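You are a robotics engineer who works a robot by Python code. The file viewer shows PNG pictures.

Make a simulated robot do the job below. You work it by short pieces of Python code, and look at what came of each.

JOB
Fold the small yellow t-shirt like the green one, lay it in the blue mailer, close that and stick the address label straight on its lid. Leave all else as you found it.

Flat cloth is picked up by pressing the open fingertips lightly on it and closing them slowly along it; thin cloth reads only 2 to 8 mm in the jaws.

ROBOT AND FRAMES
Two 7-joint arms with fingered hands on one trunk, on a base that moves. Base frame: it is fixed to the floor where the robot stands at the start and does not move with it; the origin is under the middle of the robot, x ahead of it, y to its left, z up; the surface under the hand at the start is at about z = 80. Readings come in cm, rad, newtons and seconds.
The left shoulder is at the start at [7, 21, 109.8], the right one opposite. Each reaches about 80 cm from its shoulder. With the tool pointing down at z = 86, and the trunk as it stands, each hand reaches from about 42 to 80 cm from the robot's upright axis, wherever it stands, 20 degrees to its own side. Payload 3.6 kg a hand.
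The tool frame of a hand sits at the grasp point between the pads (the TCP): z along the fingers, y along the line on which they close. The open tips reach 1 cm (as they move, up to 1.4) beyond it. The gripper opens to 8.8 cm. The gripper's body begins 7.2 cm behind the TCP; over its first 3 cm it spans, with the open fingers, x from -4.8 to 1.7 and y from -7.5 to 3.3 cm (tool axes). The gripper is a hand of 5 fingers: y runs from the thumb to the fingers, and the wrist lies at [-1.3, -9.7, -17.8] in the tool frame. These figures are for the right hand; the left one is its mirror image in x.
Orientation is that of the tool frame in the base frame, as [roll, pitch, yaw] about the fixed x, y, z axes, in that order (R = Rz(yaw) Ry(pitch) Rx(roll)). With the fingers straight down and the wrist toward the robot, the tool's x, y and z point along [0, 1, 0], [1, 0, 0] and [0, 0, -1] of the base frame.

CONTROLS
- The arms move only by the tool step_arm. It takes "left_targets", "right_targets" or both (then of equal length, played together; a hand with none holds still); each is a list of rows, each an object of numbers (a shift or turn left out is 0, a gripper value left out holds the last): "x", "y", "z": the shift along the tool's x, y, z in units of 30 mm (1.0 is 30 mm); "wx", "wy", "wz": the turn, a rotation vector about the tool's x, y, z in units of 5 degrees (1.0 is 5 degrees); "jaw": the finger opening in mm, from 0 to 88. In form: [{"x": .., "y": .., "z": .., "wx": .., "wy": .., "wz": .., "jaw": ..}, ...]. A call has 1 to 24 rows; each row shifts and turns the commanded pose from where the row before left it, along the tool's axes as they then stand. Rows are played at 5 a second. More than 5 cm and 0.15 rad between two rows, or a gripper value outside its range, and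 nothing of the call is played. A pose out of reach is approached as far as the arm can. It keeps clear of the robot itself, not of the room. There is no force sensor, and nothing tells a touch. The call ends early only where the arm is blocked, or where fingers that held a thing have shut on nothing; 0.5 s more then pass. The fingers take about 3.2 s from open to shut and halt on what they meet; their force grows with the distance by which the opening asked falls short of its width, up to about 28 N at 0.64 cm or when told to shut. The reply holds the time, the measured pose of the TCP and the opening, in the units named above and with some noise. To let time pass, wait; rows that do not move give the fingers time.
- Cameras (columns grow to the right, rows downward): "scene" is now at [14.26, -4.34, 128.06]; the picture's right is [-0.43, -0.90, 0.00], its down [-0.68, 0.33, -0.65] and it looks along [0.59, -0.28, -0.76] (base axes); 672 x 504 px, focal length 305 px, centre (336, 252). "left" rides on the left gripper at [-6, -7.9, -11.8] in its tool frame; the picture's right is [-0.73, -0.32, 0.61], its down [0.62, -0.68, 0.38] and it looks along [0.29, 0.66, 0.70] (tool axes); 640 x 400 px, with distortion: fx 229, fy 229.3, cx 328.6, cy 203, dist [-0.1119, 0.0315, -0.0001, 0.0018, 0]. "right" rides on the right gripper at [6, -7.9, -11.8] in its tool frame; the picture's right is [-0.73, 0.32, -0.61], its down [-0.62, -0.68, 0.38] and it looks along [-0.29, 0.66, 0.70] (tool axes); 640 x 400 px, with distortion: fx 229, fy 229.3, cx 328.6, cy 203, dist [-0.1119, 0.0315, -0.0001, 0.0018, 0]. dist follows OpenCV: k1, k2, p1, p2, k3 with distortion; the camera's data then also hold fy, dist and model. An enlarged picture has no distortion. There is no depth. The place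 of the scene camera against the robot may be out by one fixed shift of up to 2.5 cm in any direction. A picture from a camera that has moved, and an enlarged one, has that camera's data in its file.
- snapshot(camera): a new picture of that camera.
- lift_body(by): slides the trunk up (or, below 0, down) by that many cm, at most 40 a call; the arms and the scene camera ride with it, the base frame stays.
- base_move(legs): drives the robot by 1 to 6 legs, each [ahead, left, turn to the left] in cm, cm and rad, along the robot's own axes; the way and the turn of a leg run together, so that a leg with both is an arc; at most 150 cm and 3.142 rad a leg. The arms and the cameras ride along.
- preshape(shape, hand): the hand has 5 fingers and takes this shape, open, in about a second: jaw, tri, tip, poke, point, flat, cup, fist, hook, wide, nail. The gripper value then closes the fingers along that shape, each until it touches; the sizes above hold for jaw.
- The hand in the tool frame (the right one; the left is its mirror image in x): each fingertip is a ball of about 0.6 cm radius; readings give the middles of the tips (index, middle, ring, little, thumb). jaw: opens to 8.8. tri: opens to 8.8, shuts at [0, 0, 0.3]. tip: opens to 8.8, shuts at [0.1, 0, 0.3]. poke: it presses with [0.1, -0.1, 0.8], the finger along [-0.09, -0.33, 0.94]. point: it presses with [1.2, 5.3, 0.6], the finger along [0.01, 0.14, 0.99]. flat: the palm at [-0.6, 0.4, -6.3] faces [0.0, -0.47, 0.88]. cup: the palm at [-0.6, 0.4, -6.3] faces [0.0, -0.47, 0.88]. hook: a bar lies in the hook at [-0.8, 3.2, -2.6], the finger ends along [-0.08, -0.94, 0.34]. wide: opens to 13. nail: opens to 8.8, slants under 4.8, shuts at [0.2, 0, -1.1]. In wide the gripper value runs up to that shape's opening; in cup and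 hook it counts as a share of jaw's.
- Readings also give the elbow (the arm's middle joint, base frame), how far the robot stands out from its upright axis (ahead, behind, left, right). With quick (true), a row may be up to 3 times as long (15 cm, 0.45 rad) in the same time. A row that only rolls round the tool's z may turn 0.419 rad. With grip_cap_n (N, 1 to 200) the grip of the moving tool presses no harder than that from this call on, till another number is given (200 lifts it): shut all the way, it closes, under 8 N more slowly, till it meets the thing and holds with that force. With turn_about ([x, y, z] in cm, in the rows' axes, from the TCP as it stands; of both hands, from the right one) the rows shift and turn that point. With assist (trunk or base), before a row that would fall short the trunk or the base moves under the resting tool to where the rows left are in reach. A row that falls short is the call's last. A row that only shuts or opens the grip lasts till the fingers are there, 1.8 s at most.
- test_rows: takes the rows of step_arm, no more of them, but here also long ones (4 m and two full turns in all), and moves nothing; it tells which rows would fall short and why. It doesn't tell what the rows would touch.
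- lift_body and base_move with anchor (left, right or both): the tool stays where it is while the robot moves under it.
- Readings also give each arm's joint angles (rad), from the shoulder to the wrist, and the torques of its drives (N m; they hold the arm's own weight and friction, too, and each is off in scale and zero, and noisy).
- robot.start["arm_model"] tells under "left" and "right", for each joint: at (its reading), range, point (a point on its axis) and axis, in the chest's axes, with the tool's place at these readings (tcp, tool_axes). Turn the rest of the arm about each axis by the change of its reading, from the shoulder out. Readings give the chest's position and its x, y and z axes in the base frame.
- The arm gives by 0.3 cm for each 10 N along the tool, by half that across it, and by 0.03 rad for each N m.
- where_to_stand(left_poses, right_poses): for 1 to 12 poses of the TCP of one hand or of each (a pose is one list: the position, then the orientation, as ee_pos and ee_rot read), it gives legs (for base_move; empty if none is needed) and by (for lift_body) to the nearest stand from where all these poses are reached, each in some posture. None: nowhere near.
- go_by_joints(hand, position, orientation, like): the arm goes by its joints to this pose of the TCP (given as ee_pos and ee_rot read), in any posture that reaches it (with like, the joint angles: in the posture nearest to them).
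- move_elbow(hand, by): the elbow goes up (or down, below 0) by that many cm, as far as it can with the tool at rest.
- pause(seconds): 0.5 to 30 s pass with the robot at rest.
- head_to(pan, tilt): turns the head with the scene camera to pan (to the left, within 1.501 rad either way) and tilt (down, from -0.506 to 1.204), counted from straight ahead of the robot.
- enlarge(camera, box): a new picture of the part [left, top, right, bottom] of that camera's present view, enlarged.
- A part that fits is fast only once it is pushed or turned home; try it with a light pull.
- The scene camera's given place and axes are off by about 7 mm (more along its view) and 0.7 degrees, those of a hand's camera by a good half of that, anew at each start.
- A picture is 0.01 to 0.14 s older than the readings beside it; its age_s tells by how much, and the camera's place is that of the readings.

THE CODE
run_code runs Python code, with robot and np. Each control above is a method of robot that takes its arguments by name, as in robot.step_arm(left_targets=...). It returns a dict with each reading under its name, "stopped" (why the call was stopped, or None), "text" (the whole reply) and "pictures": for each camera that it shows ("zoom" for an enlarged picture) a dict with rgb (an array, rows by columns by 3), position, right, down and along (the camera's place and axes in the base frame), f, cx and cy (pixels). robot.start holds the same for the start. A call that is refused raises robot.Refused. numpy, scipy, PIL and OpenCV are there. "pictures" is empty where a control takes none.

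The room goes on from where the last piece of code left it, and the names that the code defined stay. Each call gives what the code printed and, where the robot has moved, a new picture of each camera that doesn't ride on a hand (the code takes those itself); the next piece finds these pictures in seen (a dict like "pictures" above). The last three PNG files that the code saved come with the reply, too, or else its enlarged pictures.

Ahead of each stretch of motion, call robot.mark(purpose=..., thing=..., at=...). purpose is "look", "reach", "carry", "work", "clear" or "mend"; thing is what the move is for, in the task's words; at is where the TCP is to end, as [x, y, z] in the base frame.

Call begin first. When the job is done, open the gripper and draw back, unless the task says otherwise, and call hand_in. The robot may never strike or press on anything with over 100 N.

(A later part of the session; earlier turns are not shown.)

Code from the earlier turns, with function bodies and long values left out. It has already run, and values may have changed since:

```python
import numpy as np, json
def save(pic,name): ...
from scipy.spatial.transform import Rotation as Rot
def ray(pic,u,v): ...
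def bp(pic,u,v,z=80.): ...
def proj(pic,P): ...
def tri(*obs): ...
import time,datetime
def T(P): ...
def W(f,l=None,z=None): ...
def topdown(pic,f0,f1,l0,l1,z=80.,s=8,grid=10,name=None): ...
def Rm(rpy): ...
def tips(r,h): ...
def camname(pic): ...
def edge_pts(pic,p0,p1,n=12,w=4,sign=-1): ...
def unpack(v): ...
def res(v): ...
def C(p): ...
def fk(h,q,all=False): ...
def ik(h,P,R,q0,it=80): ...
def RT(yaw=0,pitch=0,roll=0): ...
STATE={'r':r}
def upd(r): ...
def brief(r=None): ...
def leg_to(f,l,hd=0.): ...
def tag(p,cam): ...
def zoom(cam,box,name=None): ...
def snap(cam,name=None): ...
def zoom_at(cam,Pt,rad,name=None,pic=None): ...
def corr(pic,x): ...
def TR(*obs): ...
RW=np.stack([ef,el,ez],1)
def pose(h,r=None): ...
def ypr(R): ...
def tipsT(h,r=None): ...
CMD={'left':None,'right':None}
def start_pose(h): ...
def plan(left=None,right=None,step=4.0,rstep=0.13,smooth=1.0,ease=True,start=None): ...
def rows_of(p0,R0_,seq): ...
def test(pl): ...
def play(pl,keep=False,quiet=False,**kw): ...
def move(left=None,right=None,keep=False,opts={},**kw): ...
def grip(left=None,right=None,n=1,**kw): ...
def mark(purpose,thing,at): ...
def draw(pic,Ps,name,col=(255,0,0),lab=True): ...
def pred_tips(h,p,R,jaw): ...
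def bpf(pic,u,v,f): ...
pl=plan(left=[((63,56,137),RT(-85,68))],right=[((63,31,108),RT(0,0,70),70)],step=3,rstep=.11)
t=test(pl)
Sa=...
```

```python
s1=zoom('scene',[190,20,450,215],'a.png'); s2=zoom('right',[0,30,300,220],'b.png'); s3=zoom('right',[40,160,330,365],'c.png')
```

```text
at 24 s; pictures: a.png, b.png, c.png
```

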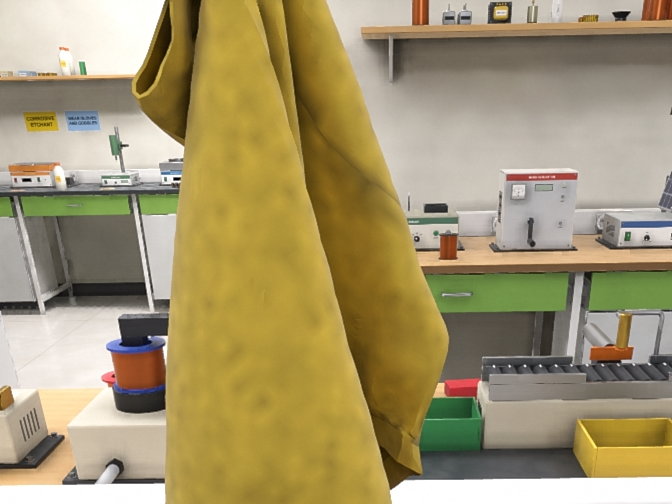

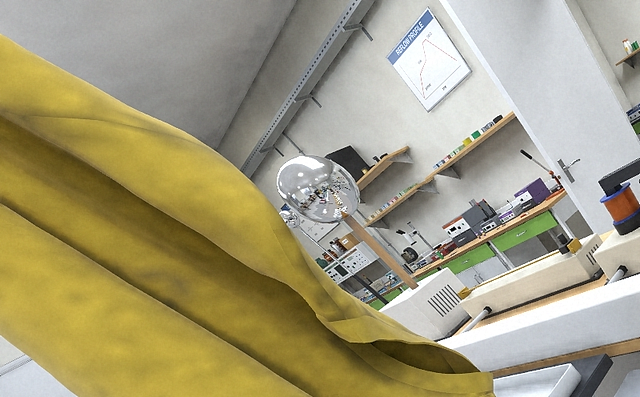

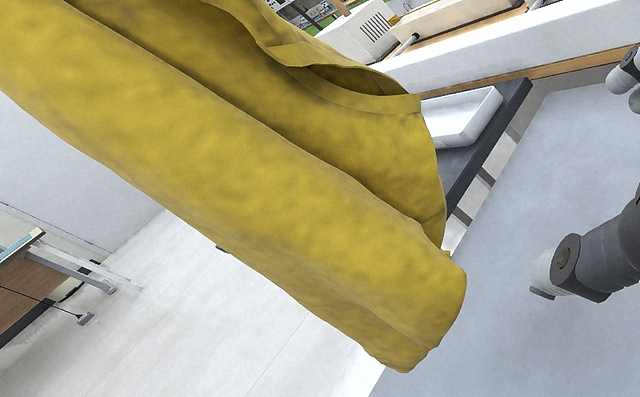

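```python
def epi(pa,u,v,pb,name=None,rng=(15,100)):
    o,d=ray(C(pa),u,v); ts=np.linspace(*rng,18); Ps=T(o+ts[:,None]*d)
    uv=proj(C(pb),o+ts[:,None]*d)
    for p,w in zip(Ps,uv): print(p,w)
print('collarA',TR((s1,420,452),(s2,322,322)),TR((s1,420,470),(s2,322,322)),TR((s1,420,470),(s2,365,345)))
print('bulge',TR((s1,447,345),(s2,255,185)))
print('hem low',TR((Sa,285,386),(s3,405,372)))
print('side',TR((Sa,371,318),(s3,465,290)))
epi(s3,420,96,Sa,rng=(20,54))
for y,p in[(-110,68),(-130,68),(-130,45),(-150,45),(-120,30)]:
    for pos in[(63,56,137),(55,62,137),(60,66,135)]:
        Pc=np.array(pos)-np.array([11.45+.27,50.12,109.85]); q,e=ik('left',Pc,RT(y,p),STATE['r']['left_joint angles'],150); print(y,p,pos,q,round(e,2))
```

```text
collarA (array([ 64.25,  48.52, 116.48]), [0.26, 0.26]) (array([ 64.06,  48.48, 116.1 ]), [0.69, 0.69]) (array([ 64.92,  48.5 , 114.86]), [0.13, 0.13])
bulge (array([ 66.06,  47.03, 121.64]), [0.87, 0.87])
hem low (array([55.42, 58.32, 90.59]), [0.03, 0.03])
side (array([60.23, 45.81, 99.15]), [0.06, 0.06])
[ 63.92  39.23 111.92] [423.7  226.13]
[ 64.81  40.92 111.34] [408.84 227.1 ]
[ 65.69  42.62 110.76] [394.75 228.02]
[ 66.58  44.31 110.18] [381.38 228.9 ]
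[ 67.47  46.01 109.6 ] [368.67 229.73]
[ 68.35  47.71 109.02] [356.58 230.52]
[ 69.24  49.4  108.43] [345.06 231.27]
[ 70.13  51.1  107.85] [334.07 231.99]
[ 71.02  52.79 107.27] [323.57 232.67]
[ 71.9   54.49 106.69] [313.54 233.33]
[ 72.79  56.18 106.11] [303.94 233.95]
[ 73.68  57.88 105.53] [294.74 234.55]
[ 74.57  59.57 104.95] [285.93 235.13]
[ 75.45  61.27 104.37] [277.47 235.68]
[ 76.34  62.97 103.79] [269.35 236.21]
[ 77.23  64.66 103.21] [261.54 236.72]
[ 78.11  66.36 102.62] [254.03 237.21]
[ 79.    68.05 102.04] [246.81 237.69]
-110 68 (63, 56, 137) [ 1.85  0.41 -1.14  0.79 -0.    1.38  2.12] 0.61
-110 68 (55, 62, 137) [ 2.28  0.76 -1.92  1.25  0.65  1.38  1.84] 0.01
-110 68 (60, 66, 135) [ 1.73  0.71 -1.03  1.06 -0.    1.38  2.18] 1.39
-130 68 (63, 56, 137) [ 1.67  0.34 -0.81  0.86 -0.13  1.38  2.26] 5.78
-130 68 (55, 62, 137) [ 1.63  0.56 -0.81  1.18 -0.    1.38  2.33] 3.08
-130 68 (60, 66, 135) [ 1.48  0.56 -0.61  1.1  -0.15  1.38  2.38] 6.59
-130 45 (63, 56, 137) [ 2.05  0.51 -1.51  0.94  0.18  1.38  2.01] 9.45
-130 45 (55, 62, 137) [ 1.96  0.73 -1.27  1.22  0.09  1.38  2.17] 7.75
-130 45 (60, 66, 135) [ 1.94  0.8  -1.35  1.16  0.11  1.38  2.08] 10.54
-150 45 (63, 56, 137) [ 1.86  0.49 -1.26  0.98  0.16  1.38  2.07] 14.97
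-150 45 (55, 62, 137) [ 1.59  0.57 -0.73  1.24 -0.1   1.38  2.38] 13.05
-150 45 (60, 66, 135) [ 1.57  0.65 -0.8   1.2  -0.05  1.38  2.3 ] 15.62
-120 30 (63, 56, 137) [ 2.15  0.5  -1.47  0.94 -0.18  1.38  2.11] 8.83
-120 30 (55, 62, 137) [ 2.19  0.75 -1.45  1.23 -0.12  1.38  2.2 ] 7.67
-120 30 (60, 66, 135) [ 2.18  0.8  -1.54  1.18 -0.13  1.38  2.09] 9.87
at 24 s; pictures: none, as the robot has not moved
```

```python
pl=plan(left=[((55,60,138),RT(-108,68))],right=[((65,37,106),RT(15,0,85),70)],step=2,rstep=.08)
t=test(pl)
if 'every row is in reach' in t['text']:
    mark('reach','yellow t-shirt, other shoulder',(65,37,106))
    play(pl); brief()
    Sa=snap('scene'); Ra=snap('right','a.png')
    s1=zoom('scene',[190,130,490,355],'b.png')
```

```text
right hand would fall short: row 3, 4, 5, 6, 7 (row 3: joint 1, 5 at its end (1 is at the shoulder); short by 0.6 cm and 0.035 rad; another posture of the arm reaches the last pose; with assist the robot looks for a place from which the rows are in reach)
left fingertips at the last pose, as now bent (base frame): [[74.4, 30.7, 138.6], [75.8, 29.9, 137.9], [77.1, 29.4, 137.9], [78.6, 29.1, 138.4], [75.1, 30.8, 137.8]]
right fingertips at the last pose, as now bent (base frame): [[78.6, 5.4, 106.5], [78.6, 5.3, 105.1], [78.6, 4.9, 103.7], [78.4, 3.5, 102.5], [70.5, 6.9, 106.0]]
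at 24 s; pictures: scene
```

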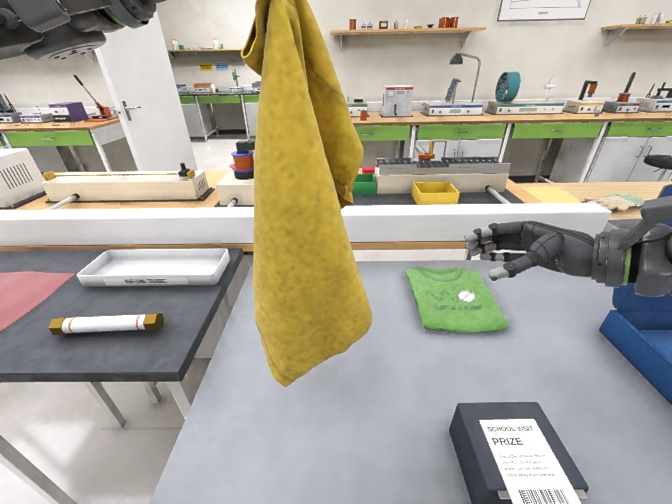

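```python
def chest():
    r=STATE['r']; return T(r['chest position']), RW.T@np.array(r['chest axes']).T
def ikT(h,p,R,q0=None,it=150,ch=None):
    c,Rc=ch or chest(); q0=STATE['r'][h+'_joint angles'] if q0 is None else q0
    return ik(h,Rc.T@(np.array(p,float)-c),Rc.T@R,q0,it)
def fkT(h,q,ch=None):
    c,Rc=ch or chest(); p,R,pp,ax=fk(h,q,True); return c+Rc@p,Rc@R,c+pp@Rc.T
qr=np.array(STATE['r']['right_joint angles']); print(fkT('right',qr)[0],chest())
tp,tR=(65,37,106),RT(15,0,85)
for seed in ([2.2,1.2,-2.2,1.9,2.6,-.3,.4],[1.6,1.2,-1.6,1.9,2.4,-.3,.4],[1.0,1.0,-1.2,1.9,2.0,-.3,.4],[.6,.7,-.8,1.9,1.5,-.3,.4],[1.6,1.2,-1.6,1.9,-.6,.3,.4],[1.,1.,-1.2,1.9,0,0,2.5],[1.,1.,-1.2,1.9,0,0,-2.5]):
    q,e=ikT('right',tp,tR,seed); 
    path=np.array([fkT('right',qr+(q-qr)*s)[0] for s in np.linspace(0,1,11)])
    print(q,round(e,2),'elbow',fkT('right',q)[2][3],'path min',path.min(0),'max',path.max(0))
```

```text
[ 62.71  31.01 108.24] (array([ 11.99,  50.01, 109.87]), array([[ 1., -0.,  0.],
       [ 0.,  1., -0.],
       [-0.,  0.,  1.]]))
[ 1.27  1.1  -1.29  1.73  2.83 -0.58  0.11] 0.01 elbow [ 34.72   2.99 105.75] path min [ 62.71  20.08 105.09] max [ 65.19  37.   108.3 ]
[ 1.27  1.1  -1.29  1.73  2.83 -0.58  0.11] 0.01 elbow [ 34.71   2.99 105.72] path min [ 62.71  20.08 105.09] max [ 65.19  37.   108.3 ]
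[ 0.97  1.02 -0.88  1.73  2.49 -0.66  0.37] 0.0 elbow [ 34.63   4.04 101.33] path min [ 62.71  19.57 104.92] max [ 65.22  37.   108.42]
[ 0.77  0.89 -0.56  1.73  2.19 -0.8   0.56] 0.01 elbow [34.85  6.16 96.92] path min [ 62.45  18.81 104.52] max [ 65.1   37.   108.56]
[ 0.71  0.82 -0.44  1.73 -1.06  0.87 -2.52] 0.0 elbow [35.08  7.55 94.98] path min [ 62.71   6.71 106.  ] max [ 68.87  37.   116.33]
[ 1.62  1.11 -1.75  1.73  0.08  0.57  2.95] 0.0 elbow [ 35.07   2.89 110.21] path min [ 62.71  13.89 106.  ] max [ 69.54  37.   109.05]
[ 1.18  1.08 -1.17  1.73 -0.41  0.6  -2.95] 0.0 elbow [ 34.67   3.19 104.51] path min [ 62.71   8.3  105.91] max [ 70.95  37.   112.63]
at 24 s; pictures: none, as the robot has not moved
```

```python
mark('work','yellow t-shirt, turn its other shoulder to the right hand',(55,60,138))
move(left=[((55,59,138),RT(-108,68))],step=2,rstep=.08); brief()
Sa=snap('scene'); Ra=snap('right','a.png')
s1=zoom('scene',[190,130,490,355],'b.png'); s3=zoom('right',[0,140,300,380],'c.png')
```

```text
left err=[0.05 0.03 0.01] ang=0.4
t=26.0 stopped=None
 left: T=[ 55.05  59.03 138.01] grip=0.0 q=[ 2.31  0.74 -1.9   1.3   0.66  1.28  1.82] elbow=[ 37.45  89.78 125.6 ]
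 right: T=[ 62.92  31.08 108.09] grip=7.0 q=[-0.89  1.81  0.91  1.98  2.62 -0.36  0.39] elbow=[ 27.37  -0.16 114.5 ]
 base f,l=[11.45 50.12] head-TH=-0.001 chest z=109.82 headpt=[0.0, 0.55]
at 27 s; pictures: scene, a.png, b.png, c.png
```

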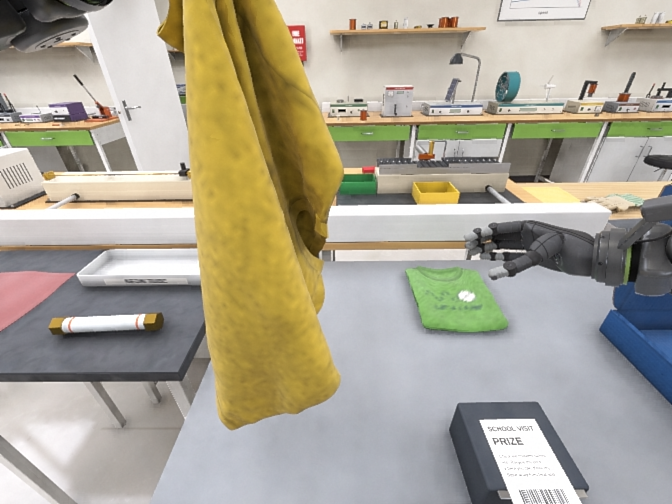

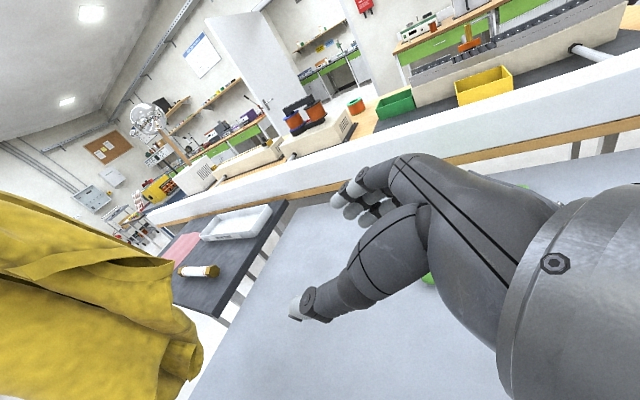

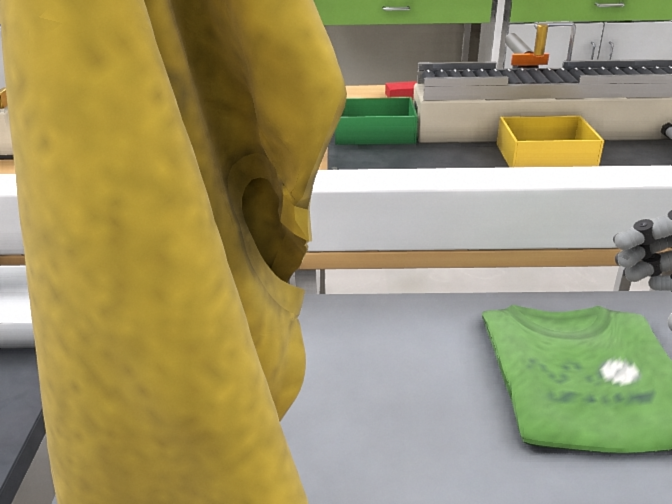

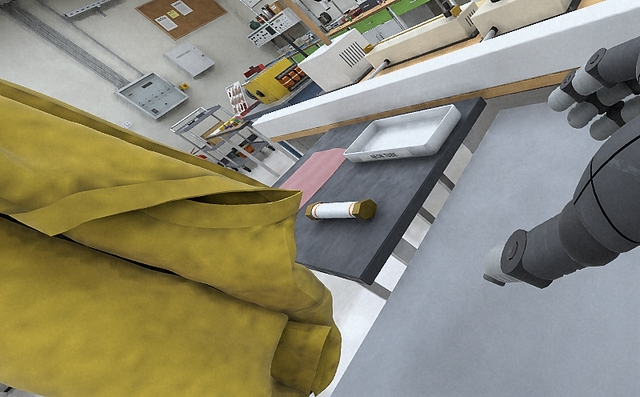

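```python
time.sleep(1.0)
Sa=snap('scene'); Ra=snap('right')
s1b=zoom('scene',[190,130,490,355]); print(np.abs(s1b['rgb'].astype(int)-s1['rgb']).mean())
s1=zoom('scene',[240,180,420,315],'b.png'); s3=zoom('right',[0,220,290,400],'c.png'); s2=zoom('right',[70,235,250,400],'a.png')
```

```text
4.477769116906022
at 29 s; pictures: b.png, c.png, a.png
```

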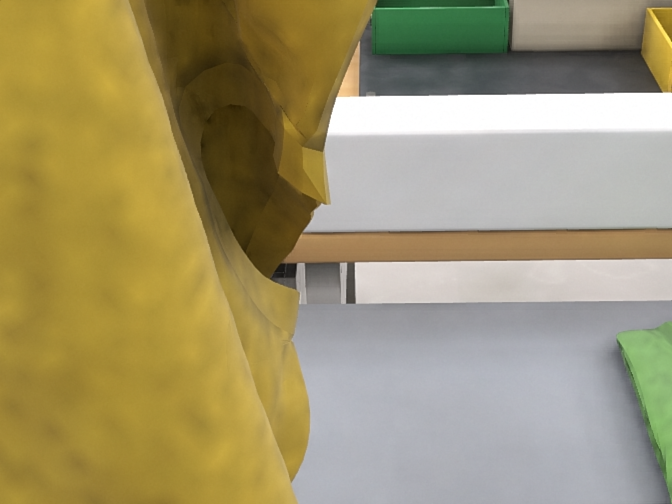

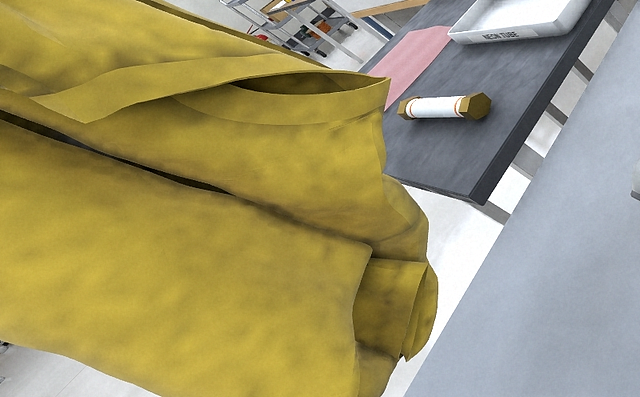

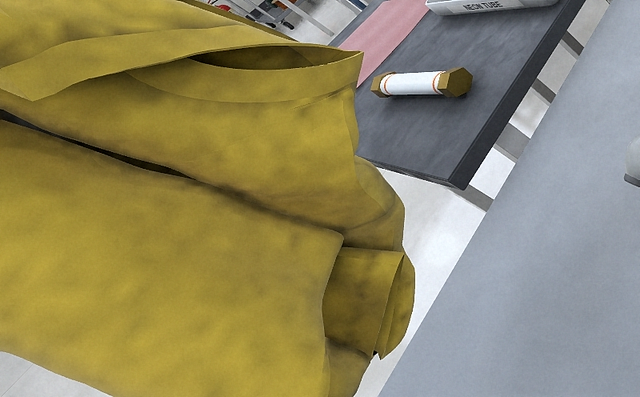

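```python
print('collar B',TR((s1,298,292),(s3,390,78)))
print('collar B base',TR((s1,291,340),(s3,383,113)))
print('collar A',TR((s1,329,204),(s3,83,123)))
print('collar A base',TR((s1,324,151),(s3,32,98)))
def match_curve(pa,u,v,pb,curve,rng=(15,100)):
    o,d=ray(C(pa),u,v); ts=np.linspace(*rng,600); Ps=o+ts[:,None]*d; uv=proj(C(pb),Ps)
    cv=np.array(curve,float); cc=np.concatenate([np.linspace(cv[i],cv[i+1],40) for i in range(len(cv)-1)])
    D=np.linalg.norm(uv[:,None]-cc[None],axis=2); i,j=np.unravel_index(D.argmin(),D.shape); return T(Ps[i]),cc[j],round(D.min(),1)
cur=[(291,340),(300,365),(308,400),(310,430),(303,460),(291,482)]
for uv in[(386,145),(384,175),(405,187),(428,220),(427,255)]: print(uv,match_curve(s3,*uv,s1,cur))
print('near arc',match_curve(s3,230,84,s1,[(298,292),(260,270),(230,225),(205,170),(205,125),(230,105),(260,120),(275,150)]))
print('near arc',match_curve(s3,300,94,s1,[(298,292),(260,270),(230,225),(205,170),(205,125),(230,105),(260,120),(275,150)]))
print('far band',match_curve(s3,250,77,s1,[(329,204),(315,208),(300,235),(272,277)]))
```

```text
collar B (array([ 61.56,  52.81, 108.59]), [0.03, 0.03])
collar B base (array([ 60.03,  53.  , 107.54]), [0.05, 0.05])
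collar A (array([ 54.36,  51.26, 116.  ]), [0.02, 0.02])
collar A base (array([ 54.39,  51.34, 117.54]), [0.04, 0.04])
(386, 145) (array([ 58.75,  52.45, 106.36]), array([306.15, 391.92]), np.float64(0.8))
(384, 175) (array([ 57.54,  52.34, 105.38]), array([308.38, 436.92]), np.float64(1.2))
(405, 187) (array([ 57.59,  52.86, 103.74]), array([295.92, 472.97]), np.float64(0.6))
(428, 220) (array([ 56.76,  52.46, 101.53]), array([291., 482.]), np.float64(58.7))
(427, 255) (array([ 55.35,  51.6 , 100.78]), array([291., 482.]), np.float64(110.8))
near arc (array([ 57.8 ,  54.48, 113.48]), array([228.72, 222.18]), np.float64(1.5))
near arc (array([ 58.82,  53.68, 111.13]), array([261.95, 271.13]), np.float64(0.3))
far band (array([ 58.18,  52.  , 113.5 ]), array([310.77, 215.62]), np.float64(0.3))
at 29 s; pictures: none, as the robot has not moved
```

```python
def Rzy(z,y):
    z=np.array(z,float);z/=np.linalg.norm(z);y=np.array(y,float);y-=z*(y@z);y/=np.linalg.norm(y);return np.stack([np.cross(y,z),y,z],1)
def rpy(R): return [float(a) for a in Rot.from_matrix(RW@R).as_euler('xyz')]
RB=Rzy((-0.1,1,-0.15),(0.94,0,-0.3))
tp=(59,44,105)
q,e=ikT('right',tp,RB,[1.3,1.0,-1.3,1.9,2.2,-.5,.5]); print(q,e,fkT('right',q)[2][3])
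q2,e2=ikT('right',(57.5,54.5,103.5),RB,q); print(q2,e2)
qr=np.array(STATE['r']['right_joint angles']); path=np.array([fkT('right',qr+(q-qr)*s)[0] for s in np.linspace(0,1,9)]); print(path)
mark('reach','yellow t-shirt, other shoulder',tp)
r=upd(robot.go_by_joints(hand='right',position=[float(v) for v in W(*tp)],orientation=rpy(RB),like=[float(v) for v in q])); CMD['right']=None
brief()
Sa=snap('scene'); Ra=snap('right','a.png')
s1=zoom('scene',[240,200,440,350],'b.png'); s3=zoom('right',[100,130,420,360],'c.png')
```

```text
[ 1.81  1.14 -1.86  2.19  1.57 -0.2   1.78] 0.013264260369046356 [ 33.95   2.38 112.63]
[ 1.44  0.84 -1.49  2.22  0.72 -0.49  2.56] 0.0013586491620423819
[[ 62.71  31.07 108.24]
 [ 62.65  26.78 107.7 ]
 [ 62.39  24.31 106.91]
 [ 62.3   24.32 106.02]
 [ 62.4   26.82 105.44]
 [ 62.32  31.2  105.41]
 [ 61.64  36.39 105.67]
 [ 60.34  41.07 105.66]
 [ 59.    44.   105.  ]]
t=33.2 stopped=None
 left: T=[ 55.02  59.06 137.96] grip=0.0 q=[ 2.31  0.74 -1.92  1.31  0.67  1.28  1.81] elbow=[ 37.45  89.78 125.7 ]
 right: T=[ 59.02  44.03 105.05] grip=7.0 q=[ 1.74  1.15 -1.77  2.2   1.51 -0.23  1.83] elbow=[ 33.78   2.19 111.8 ]
 base f,l=[11.45 50.12] head-TH=-0.001 chest z=109.86 headpt=[0.0, 0.55]
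at 33 s; pictures: scene, a.png, b.png, c.png
```

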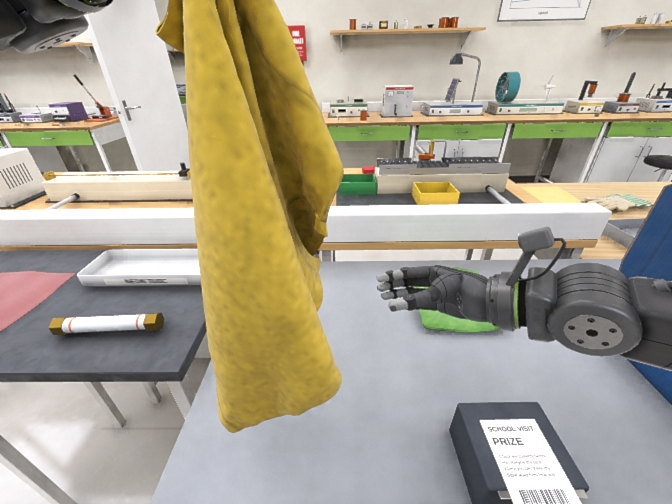

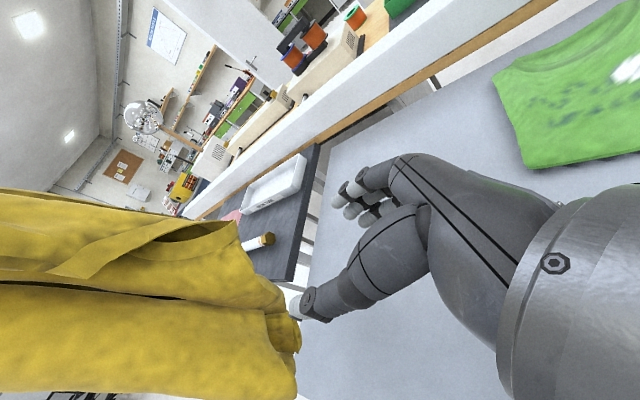

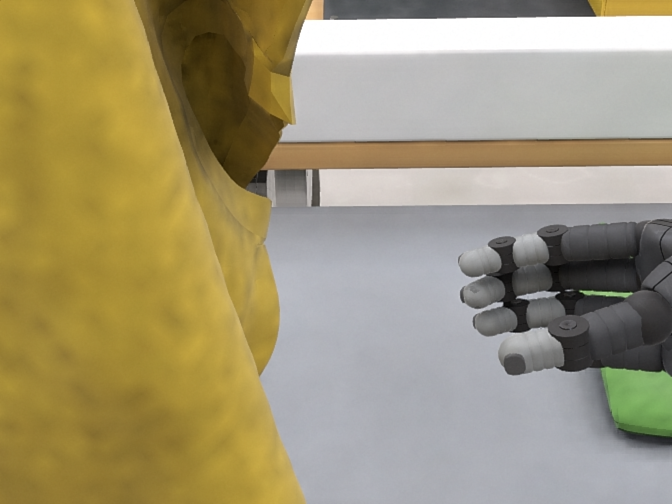

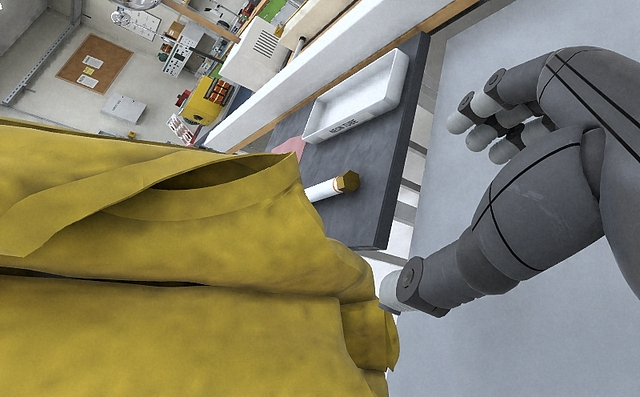

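```python
s4=zoom('right',[190,205,350,385],'a.png')
print('collar B',TR((s1,271,200),(s3,296,152)))
print('collar B base',TR((s1,265,241),(s3,301,176)))
cur=[(265,241),(273,270),(279,305),(278,335),(270,360),(260,377)]
for uv in[(308,200),(320,222),(326,238),(345,245),(368,265),(375,298)]: print(uv,match_curve(s3,*uv,s1,cur))
roll=[(300,250),(312,290),(322,330),(335,360),(341,380),(338,392),(328,401),(300,413),(270,418),(232,432)]
for uv in[(338,298),(343,330),(350,360),(300,290),(200,283)]: print('roll',uv,match_curve(s3,*uv,Sa,roll))
```

```text
collar B (array([ 61.33,  52.71, 108.48]), [0.04, 0.04])
collar B base (array([ 60.16,  52.93, 107.55]), [0.1, 0.1])
(308, 200) (array([ 59.01,  52.63, 106.92]), array([272.79, 269.26]), np.float64(1.2))
(320, 222) (array([ 58.02,  52.29, 106.02]), array([278.97, 305.77]), np.float64(1.7))
(326, 238) (array([ 57.33,  52.4 , 105.35]), array([278.1 , 331.92]), np.float64(0.7))
(345, 245) (array([ 57.3 ,  52.76, 103.89]), array([268.97, 361.74]), np.float64(0.4))
(368, 265) (array([ 56.54,  52.61, 102.12]), array([260., 377.]), np.float64(36.5))
(375, 298) (array([ 54.87,  51.76, 101.71]), array([260., 377.]), np.float64(82.5))
roll (338, 298) (array([ 54.55,  52.6 , 103.53]), array([320.97, 325.9 ]), np.float64(0.7))
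roll (343, 330) (array([ 53.13,  51.97, 103.13]), array([325.  , 336.92]), np.float64(0.3))
roll (350, 360) (array([ 51.92,  51.38, 102.67]), array([330.  , 348.46]), np.float64(0.4))
roll (300, 290) (array([ 54.62,  52.79, 105.72]), array([317.38, 311.54]), np.float64(0.6))
roll (200, 283) (array([ 54.2 ,  53.42, 110.14]), array([310.15, 283.85]), np.float64(0.4))
at 33 s; pictures: a.png
```

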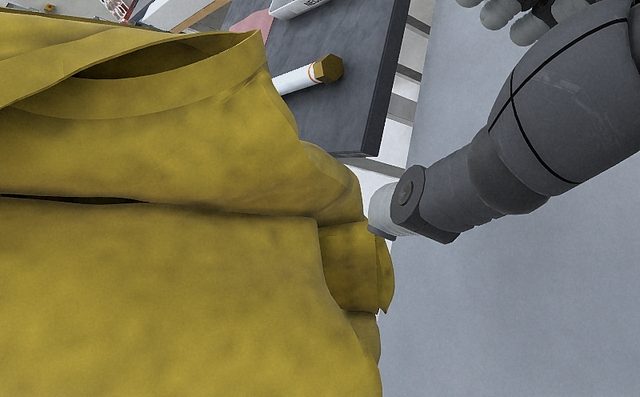

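```python
print('collar B',TR((s2,363,51),(s4,260,30)))
print('notch',TR((s2,357,155),(s4,299,141)))
print('roll corner',TR((s2,343,237),(s4,317,220)))
print('sleeve hem top',TR((s2,404,252),(s4,373,225)))
print('sleeve hem low',TR((s2,381,358),(s4,385,313)))
print('sleeve hem low2',TR((s2,374,352),(s4,378,310)))
print('bulge',TR((s2,404,205),(s4,357,178)))
print('seam',TR((s2,350,232),(s4,318,217)))
for pos in [(58.3,54.2,105.3)]:
    pt=np.vstack([pred_tips('right',pos,RB,50),pos]); print(pt)
    draw(s4,pt,'a.png'); draw(s1,pt,'b.png'); draw(s2,pt,'c.png')
```

```text
collar B (array([ 61.97,  54.57, 108.  ]), [0.12, 0.12])
notch (array([ 57.68,  54.11, 104.61]), [0.12, 0.12])
roll corner (array([ 54.54,  54.86, 102.11]), [0.02, 0.02])
sleeve hem top (array([54.92, 56.81, 97.37]), [0.16, 0.16])
sleeve hem low (array([50.08, 60.31, 92.42]), [0.01, 0.01])
sleeve hem low2 (array([50.29, 59.83, 93.42]), [0.01, 0.01])
bulge (array([56.96, 56.43, 99.41]), [0.07, 0.07])
seam (array([ 54.76,  56.35, 101.22]), [0.09, 0.09])
[[ 61.36  54.78 104.75]
 [ 60.94  54.54 103.44]
 [ 60.55  53.96 102.18]
 [ 55.33  54.35 106.22]
 [ 58.3   54.2  105.3 ]]
at 33 s; pictures: a.png, b.png, c.png
```

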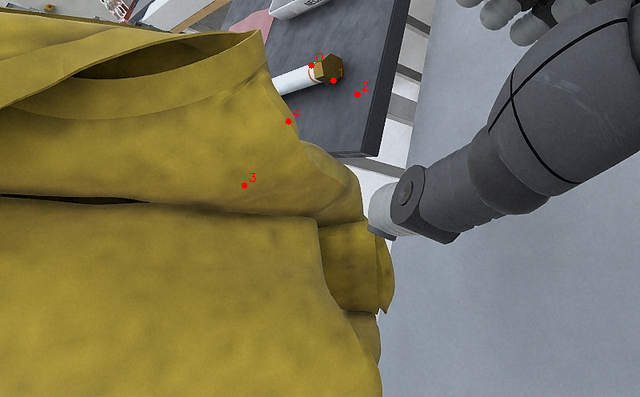

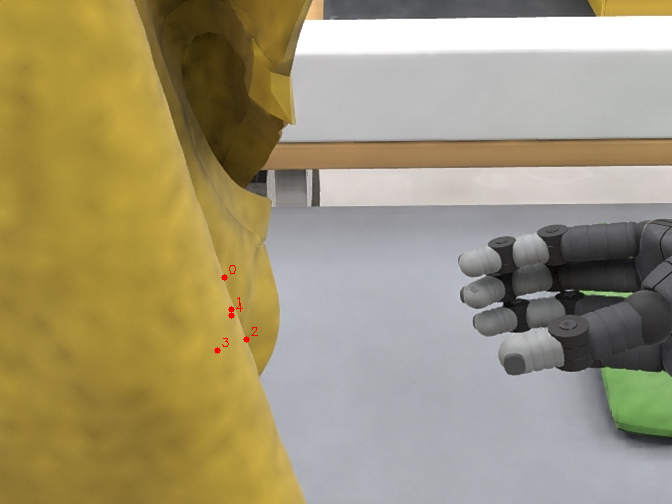

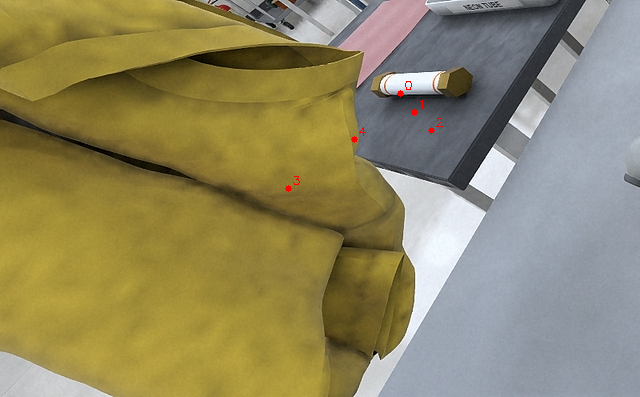

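```python
Sa=snap('scene'); s1=zoom('scene',[270,215,370,325],'b.png'); s4=zoom('right',[150,205,330,345],'a.png')
```

```text
at 33 s; pictures: b.png, a.png
```

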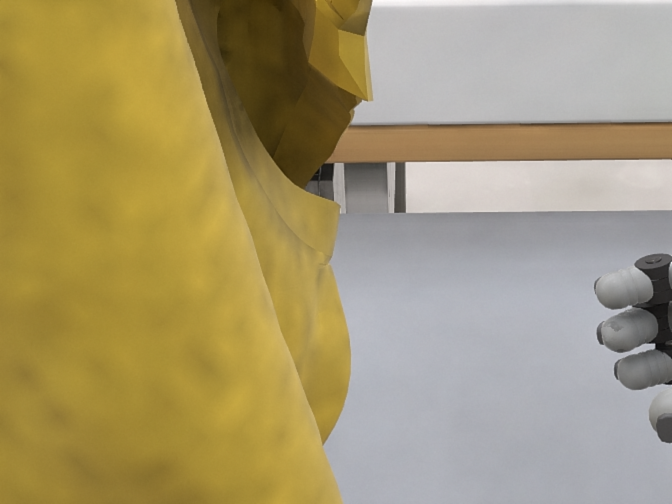

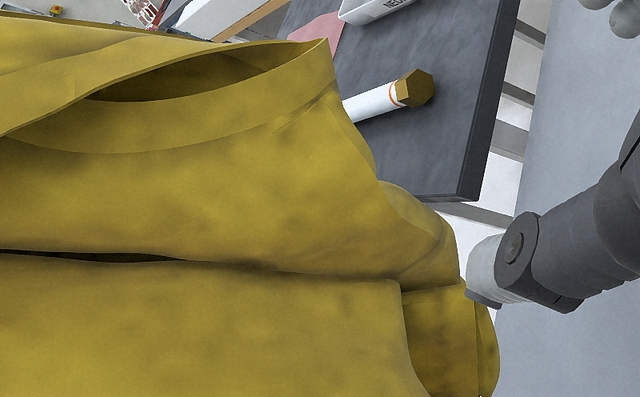

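```python
print(TR((s1,340,204),(s4,326,38)),TR((s1,330,262),(s4,335,82)))
ridge=[(325,265),(317,290),(315,330),(311,380),(309,400)]
outer=[(330,265),(343,310),(351,355),(345,405),(325,445)]
for uv in[(343,115),(365,150),(378,180)]: print('ridge',uv,match_curve(s4,*uv,s1,ridge),match_curve(s4,*uv,s1,outer))
for uv in[(400,187),(430,207),(452,228),(458,270)]: print('bulge',uv,match_curve(s4,*uv,s1,outer))
base=[(330,262),(300,237),(270,200),(245,155),(225,100),(210,50)]
for uv in[(290,112),(240,133),(180,149),(110,153),(50,147)]: print('base',uv,match_curve(s4,*uv,s1,base))
inner=[(340,204),(310,192),(280,172),(255,130),(235,90),(220,50)]
for uv in[(290,62),(240,82),(180,98),(110,101)]: print('inner',uv,match_curve(s4,*uv,s1,inner))
for uv in outer: print('outer',uv,[bpf(s1,*uv,f) for f in(57,59,61)])
```

```text
(array([ 61.3 ,  52.68, 108.54]), [0.01, 0.01]) (array([ 60.04,  52.95, 107.56]), [0.1, 0.1])
ridge (343, 115) (array([ 59.23,  53.33, 106.85]), array([316.64, 297.18]), np.float64(1.6)) (array([ 59.08,  52.69, 107.11]), array([338.  , 292.69]), np.float64(0.5))
ridge (365, 150) (array([ 58.35,  53.34, 105.69]), array([313.46, 349.23]), np.float64(1.4)) (array([ 58.15,  52.32, 106.16]), array([348.54, 341.15]), np.float64(2.1))
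ridge (378, 180) (array([ 57.55,  53.53, 104.8 ]), array([309.62, 393.85]), np.float64(2.1)) (array([ 57.38,  52.4 , 105.36]), array([347.77, 381.92]), np.float64(0.1))
bulge (400, 187) (array([ 57.38,  52.56, 104.42]), array([343.46, 408.08]), np.float64(0.2))
bulge (430, 207) (array([ 57.06,  52.99, 102.8 ]), array([325., 445.]), np.float64(15.6))
bulge (452, 228) (array([ 56.51,  52.52, 101.98]), array([325., 445.]), np.float64(55.0))
bulge (458, 270) (array([ 55.19,  51.82, 101.82]), array([325., 445.]), np.float64(100.9))
base (290, 112) (array([ 58.71,  53.02, 108.65]), array([321.54, 254.95]), np.float64(0.9))
base (240, 133) (array([ 57.74,  53.35, 109.71]), array([305.38, 241.49]), np.float64(1.5))
base (180, 149) (array([ 56.91,  53.61, 110.98]), array([286.92, 220.87]), np.float64(2.2))
base (110, 153) (array([ 56.43,  54.17, 112.43]), array([259.74, 181.54]), np.float64(0.4))
base (50, 147) (array([ 56.26,  54.57, 113.69]), array([239.36, 139.49]), np.float64(1.6))
inner (290, 62) (array([ 60.08,  52.58, 109.35]), array([340., 204.]), np.float64(0.2))
inner (240, 82) (array([ 59.15,  53.22, 110.32]), array([312.31, 192.92]), np.float64(0.1))
inner (180, 98) (array([ 58.31,  53.92, 111.51]), array([280., 172.]), np.float64(0.2))
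inner (110, 101) (array([ 57.76,  54.35, 113.  ]), array([256.28, 132.15]), np.float64(0.2))
outer (330, 265) [array([ 57.  ,  52.66, 109.54]), array([ 59.  ,  52.85, 108.09]), array([ 61.  ,  53.03, 106.65])]
outer (343, 310) [array([ 57.  ,  52.39, 108.1 ]), array([ 59.  ,  52.56, 106.56]), array([ 61.  ,  52.73, 105.01])]
outer (351, 355) [array([ 57.  ,  52.24, 106.61]), array([ 59.  ,  52.4 , 104.96]), array([ 61.  ,  52.56, 103.31])]
outer (345, 405) [array([ 57.  ,  52.47, 104.87]), array([ 59.  ,  52.65, 103.1 ]), array([ 61.  ,  52.82, 101.33])]
outer (325, 445) [array([ 57.  ,  53.09, 103.42]), array([ 59.  ,  53.3 , 101.55]), array([61.  , 53.52, 99.67])]
at 33 s; pictures: none, as the robot has not moved
```

```python
RB=Rzy((-0.70,0.68,0.15),(0.68,0.72,-0.1))
G=np.array((57.2,53.9,105.2)); pre=G-4.5*RB[:,2]
print(pre,pred_tips('right',G,RB,64))
pl=plan(right=[((62.5,47,104.6),None,66),(pre,RB,64)],step=2,rstep=.11)
pl=plan(right=[((62,47.5,104.6),Rzy((-0.55,0.8,0.08),(0.8,0.55,-0.15)),66),(pre,RB,64)],step=2,rstep=.11)
t=test(plan(right=[((62,47.5,104.6),Rzy((-0.55,0.8,0.08),(0.8,0.55,-0.15)),66),(pre,RB,64),(G,RB)],step=2,rstep=.11))
if 'every row is in reach' in t['text']:
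    mark('reach','yellow t-shirt, other shoulder',G)
    play(pl); brief()
    Sa=snap('scene'); Ra=snap('right','a.png')
    s1=zoom('scene',[260,210,420,330],'b.png'); s3=zoom('right',[190,130,450,340],'c.png')
```

```text
[ 60.39  50.8  104.52] [[ 59.63  56.88 105.36]
 [ 59.38  56.92 103.99]
 [ 59.38  56.73 102.56]
 [ 54.4   51.35 105.63]]
every row is in reach
right fingertips at the last pose, as now bent (base frame): [[78.4, 26.2, 105.2], [78.2, 26.3, 103.9], [78.2, 26.2, 102.4], [78.5, 25.1, 101.0], [70.7, 23.1, 105.6]]
 right err=[-0.07  0.04 -0.03] ang=0.5
t=36.0 stopped=None
 left: T=[ 55.03  59.13 137.97] grip=0.0 q=[ 2.31  0.74 -1.92  1.31  0.67  1.28  1.81] elbow=[ 37.45  89.78 125.6 ]
 right: T=[ 60.33  50.84 104.49] grip=6.35 q=[ 0.96  0.54 -0.87  1.49  2.49 -1.04  0.44] elbow=[42.37 15.18 95.6 ]
 base f,l=[11.45 50.12] head-TH=-0.001 chest z=109.74 headpt=[0.0, 0.55]
at 36 s; pictures: scene, a.png, b.png, c.png
```

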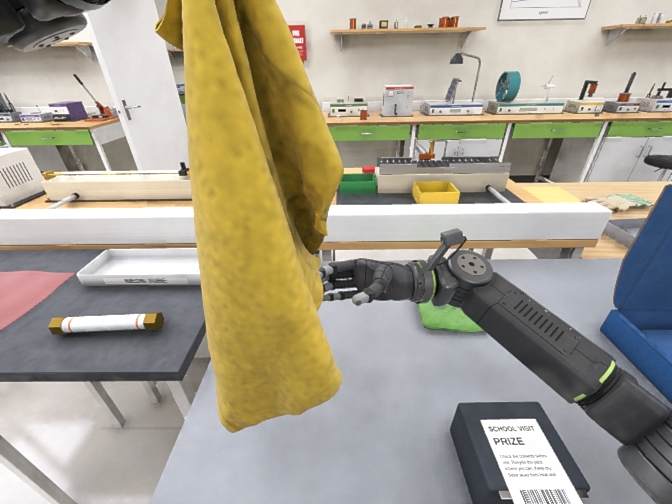

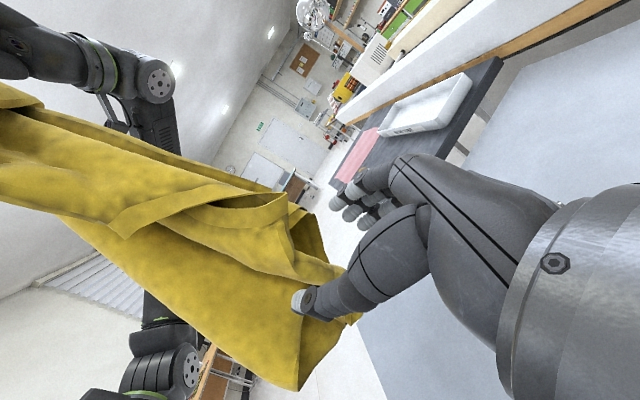

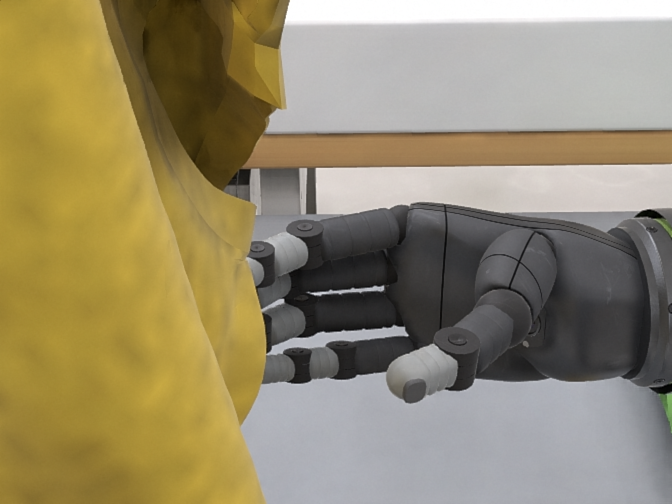

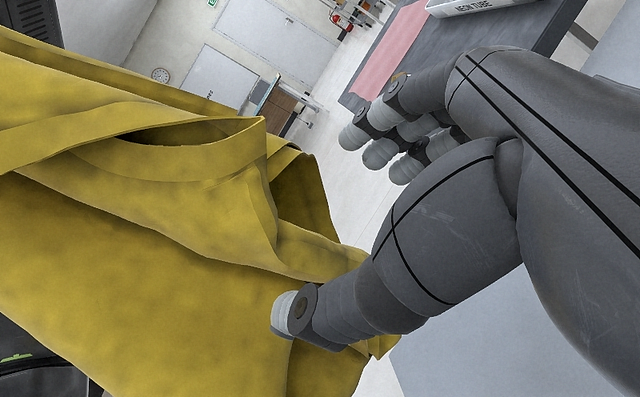

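```python
print('collarB',TR((s1,256,206),(s3,264,117)),'base',TR((s1,248,258),(s3,267,160)))
print('notch',match_curve(s3,276,250,s1,[(243,262),(236,285),(234,320),(231,365),(229,385)]))
G=np.array((57.2,53.7,105.3))
pt=np.vstack([pred_tips('right',G,RB,64),G,pred_tips('right',G,RB,0)])
draw(s3,pt,'a.png'); draw(s1,pt,'b.png')
```

```text
collarB (array([ 61.77,  52.77, 108.32]), [0.08, 0.08]) base (array([ 60.29,  52.97, 107.34]), [0.05, 0.05])
notch (array([ 56.89,  53.38, 104.94]), array([229., 385.]), np.float64(6.2))
at 36 s; pictures: a.png, b.png
```

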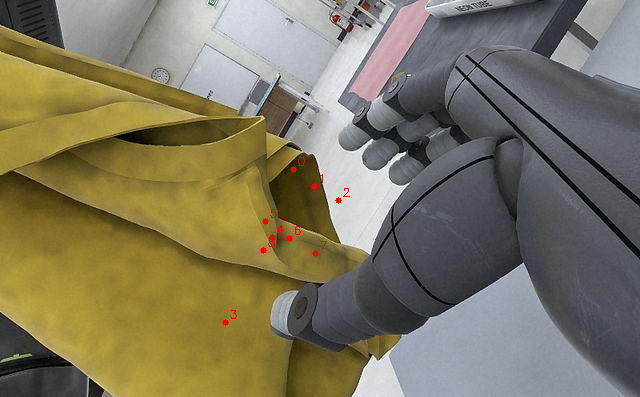

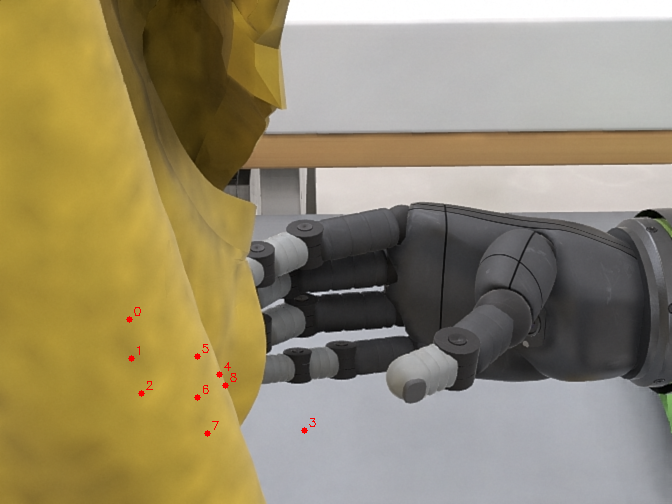

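```python
th_=np.array((56.4,53.0,106.1))
def tcp_for_thumb(th_,R,jaw): return th_+(jaw/20+.6)*R[:,1]-.3*R[:,2]
seq=[(tcp_for_thumb(th_,RB,52)-1.0*RB[:,2]+[0,0,-.2],RB,54)]
pl=plan(right=[(tcp_for_thumb(th_,RB,50),RB,50)],step=1.5)
p0,s_=pl['right']
for j in np.linspace(50,0,11)[1:]: s_.append((tcp_for_thumb(th_,RB,j),RB,float(j)))
s_+= [s_[-1]]*2
play(pl); brief(); print(STATE['r']['right_fingertips'])
Sa=snap('scene'); Ra=snap('right')
s1=zoom('scene',[260,210,420,330],'b.png'); s3=zoom('right',[190,130,450,340],'c.png')
```

```text
right err=[ 0.05 -0.08 -0.03] ang=0.3
t=40.0 stopped=None
 left: T=[ 55.03  59.13 137.96] grip=0.0 q=[ 2.31  0.74 -1.92  1.3   0.67  1.28  1.81] elbow=[ 37.45  89.78 125.6 ]
 right: T=[ 57.07  53.15 105.96] grip=0.4 q=[ 0.94  0.56 -0.88  1.67  2.44 -0.9   0.54] elbow=[41.82 14.7  95.2 ]
 base f,l=[11.45 50.12] head-TH=-0.001 chest z=109.74 headpt=[0.0, 0.55]
[[0.5, 0.85, 0.36], [-0.91, 0.76, 0.36], [-2.27, 0.29, -0.05], [-3.61, 0.4, -0.95], [-0.1, 0.01, -0.21]]
at 41 s; pictures: scene, b.png, c.png
```

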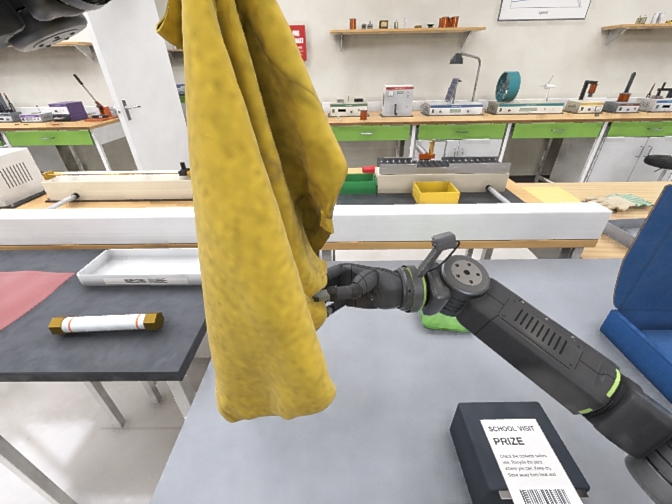

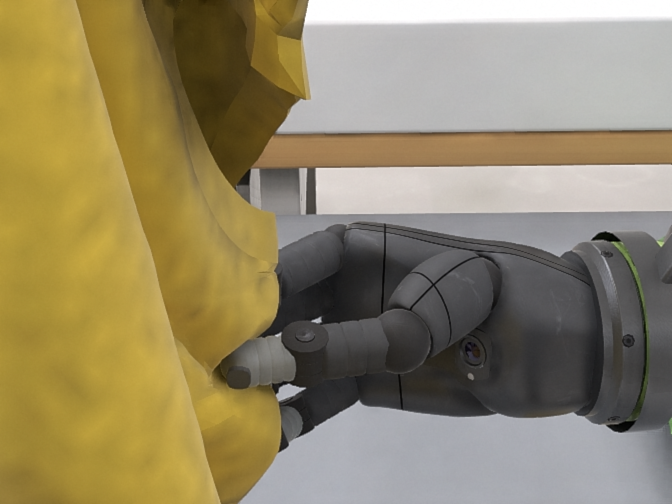

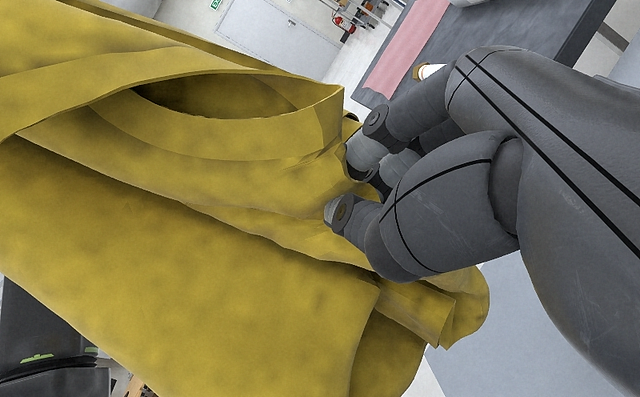

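```python
wl=[((55,64,136),RT(-98,66)),((55.5,72,128),RT(-75,60))]
wr=[((63,46,114),Rzy((-0.35,0.92,-0.15),(0.92,0.35,0))),((71,43.5,129),RT(25,35,50))]
pl=plan(left=wl,right=wr,step=2.5,rstep=.1)
print([round(float(np.linalg.norm(a[0]-b[0])),1) for a,b in zip(pl['left'][1],pl['right'][1])])
t=test(pl)
if 'every row is in reach' in t['text']:
    mark('work','yellow t-shirt, spread it between the hands',(71,43.5,129))
    play(pl); brief(); print(STATE['r']['right_fingertips'])
    Ra=snap('right','a.png'); La=snap('left','b.png')
```

```text
[32.0, 31.0, 30.2, 29.6, 29.4, 29.4, 28.7, 28.1, 27.9, 28.0, 28.4, 29.2, 30.3, 31.7, 32.5]
every row is in reach
left fingertips at the last pose, as now bent (base frame): [[80.0, 40.5, 128.8], [81.7, 41.3, 127.7], [83.1, 41.1, 128.0], [84.5, 41.7, 128.5], [80.5, 41.3, 128.1]]
right fingertips at the last pose, as now bent (base frame): [[83.3, 9.9, 129.6], [83.9, 8.8, 128.7], [83.8, 7.7, 127.6], [84.2, 6.1, 127.5], [82.8, 9.0, 129.1]]
 left err=[-0.05 -0.05  0.01] ang=0.3
 right err=[-0.09  0.02 -0.02] ang=0.2
t=45.4 stopped=None
 left: T=[ 55.45  71.95 128.01] grip=0.0 q=[ 2.57  1.31 -2.13  1.75  0.16  0.89  1.95] elbow=[ 25.39 100.13 117.4 ]
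 right: T=[ 70.91  43.52 128.98] grip=0.07 q=[ 1.62  0.61 -0.84  1.32  1.96 -0.9   0.27] elbow=[ 45.01  13.33 112.8 ]
 base f,l=[11.45 50.12] head-TH=-0.001 chest z=109.62 headpt=[0.0, 0.55]
[[0.59, 0.82, 0.37], [-0.92, 0.88, 0.47], [-2.32, 0.05, 0.06], [-3.63, 0.21, -1.0], [-0.12, 0.27, -0.22]]
at 46 s; pictures: scene, a.png, b.png
```

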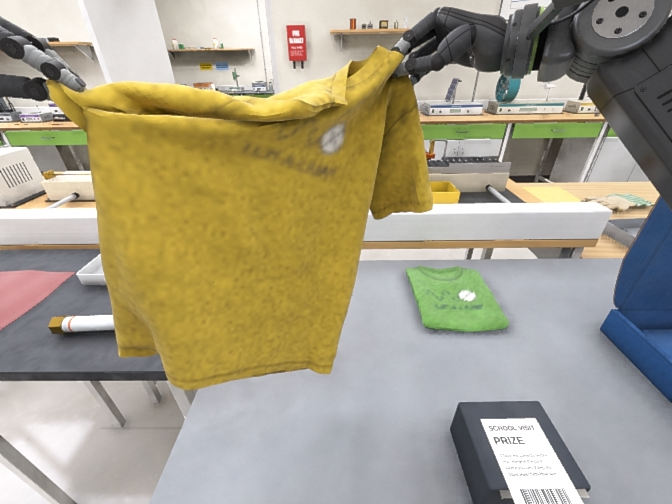

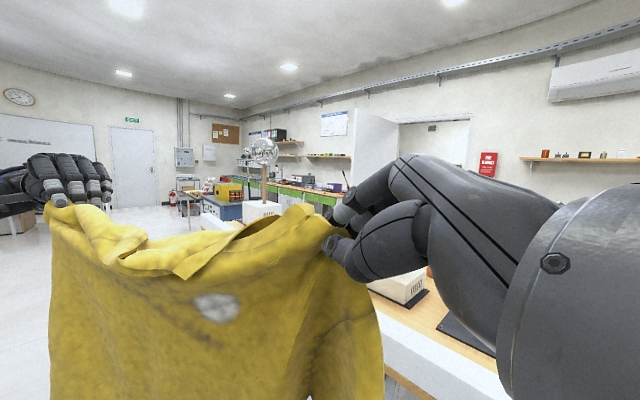

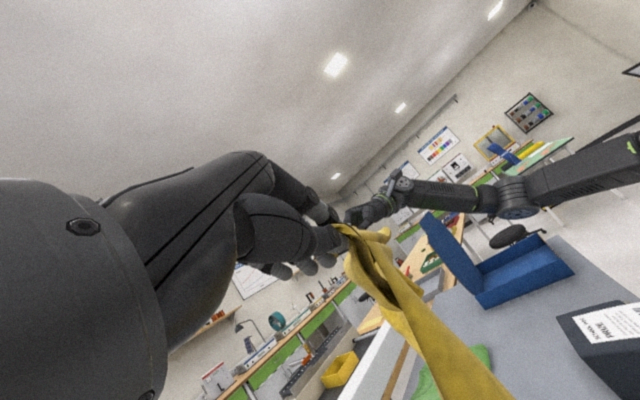

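```python
Sa=snap('scene')
pL,pR=pose('left')[0],pose('right')[0]; u_=(pR-pL)*[1,1,0]; u_/=np.linalg.norm(u_); n_=np.array([-u_[1],u_[0],0])
def bpp(pic,u,v,p0,n):
    o,d=ray(C(pic),u,v); o=T(o);d=T(d); return o+d*((p0-o)@n)/(d@n)
for nm,uv in dict(hemR=(331,374),hemfold=(187,390),hemL=(119,357),pitR=(385,100),slB_low=(375,219),slB_top=(432,211),pitL=(88,135),logo=(333,138),colB=(350,63),colA=(345,103),sideL=(100,250),sideR=(362,250)).items():
    p=bpp(Sa,*uv,pR,n_); print(nm,p,'along',round((p-pR)@u_,1),'down',round(pR[2]-p[2],1))
s1=zoom('scene',[30,20,450,240],'a.png')
```

```text
hemR [66.12 52.32 78.41] along -10.0 down 50.6
hemfold [55.04 72.69 89.91] along -33.2 down 39.1
hemL [ 52.63  77.14 100.11] along -38.3 down 28.9
pitR [ 70.33  44.58 125.91] along -1.2 down 3.1
slB_low [ 70.1   45.   109.78] along -1.7 down 19.2
slB_top [ 75.63  34.84 108.49] along 9.9 down 20.5
pitL [ 55.56  71.73 125.04] along -32.1 down 3.9
logo [ 66.83  51.02 122.22] along -8.5 down 6.8
colB [ 67.93  49.01 129.88] along -6.2 down -0.9
colA [ 67.62  49.56 125.93] along -6.9 down 3.0
sideL [ 54.15  74.34 114.37] along -35.1 down 14.6
sideR [ 69.08  46.88 104.93] along -3.8 down 24.1
at 46 s; pictures: a.png
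```

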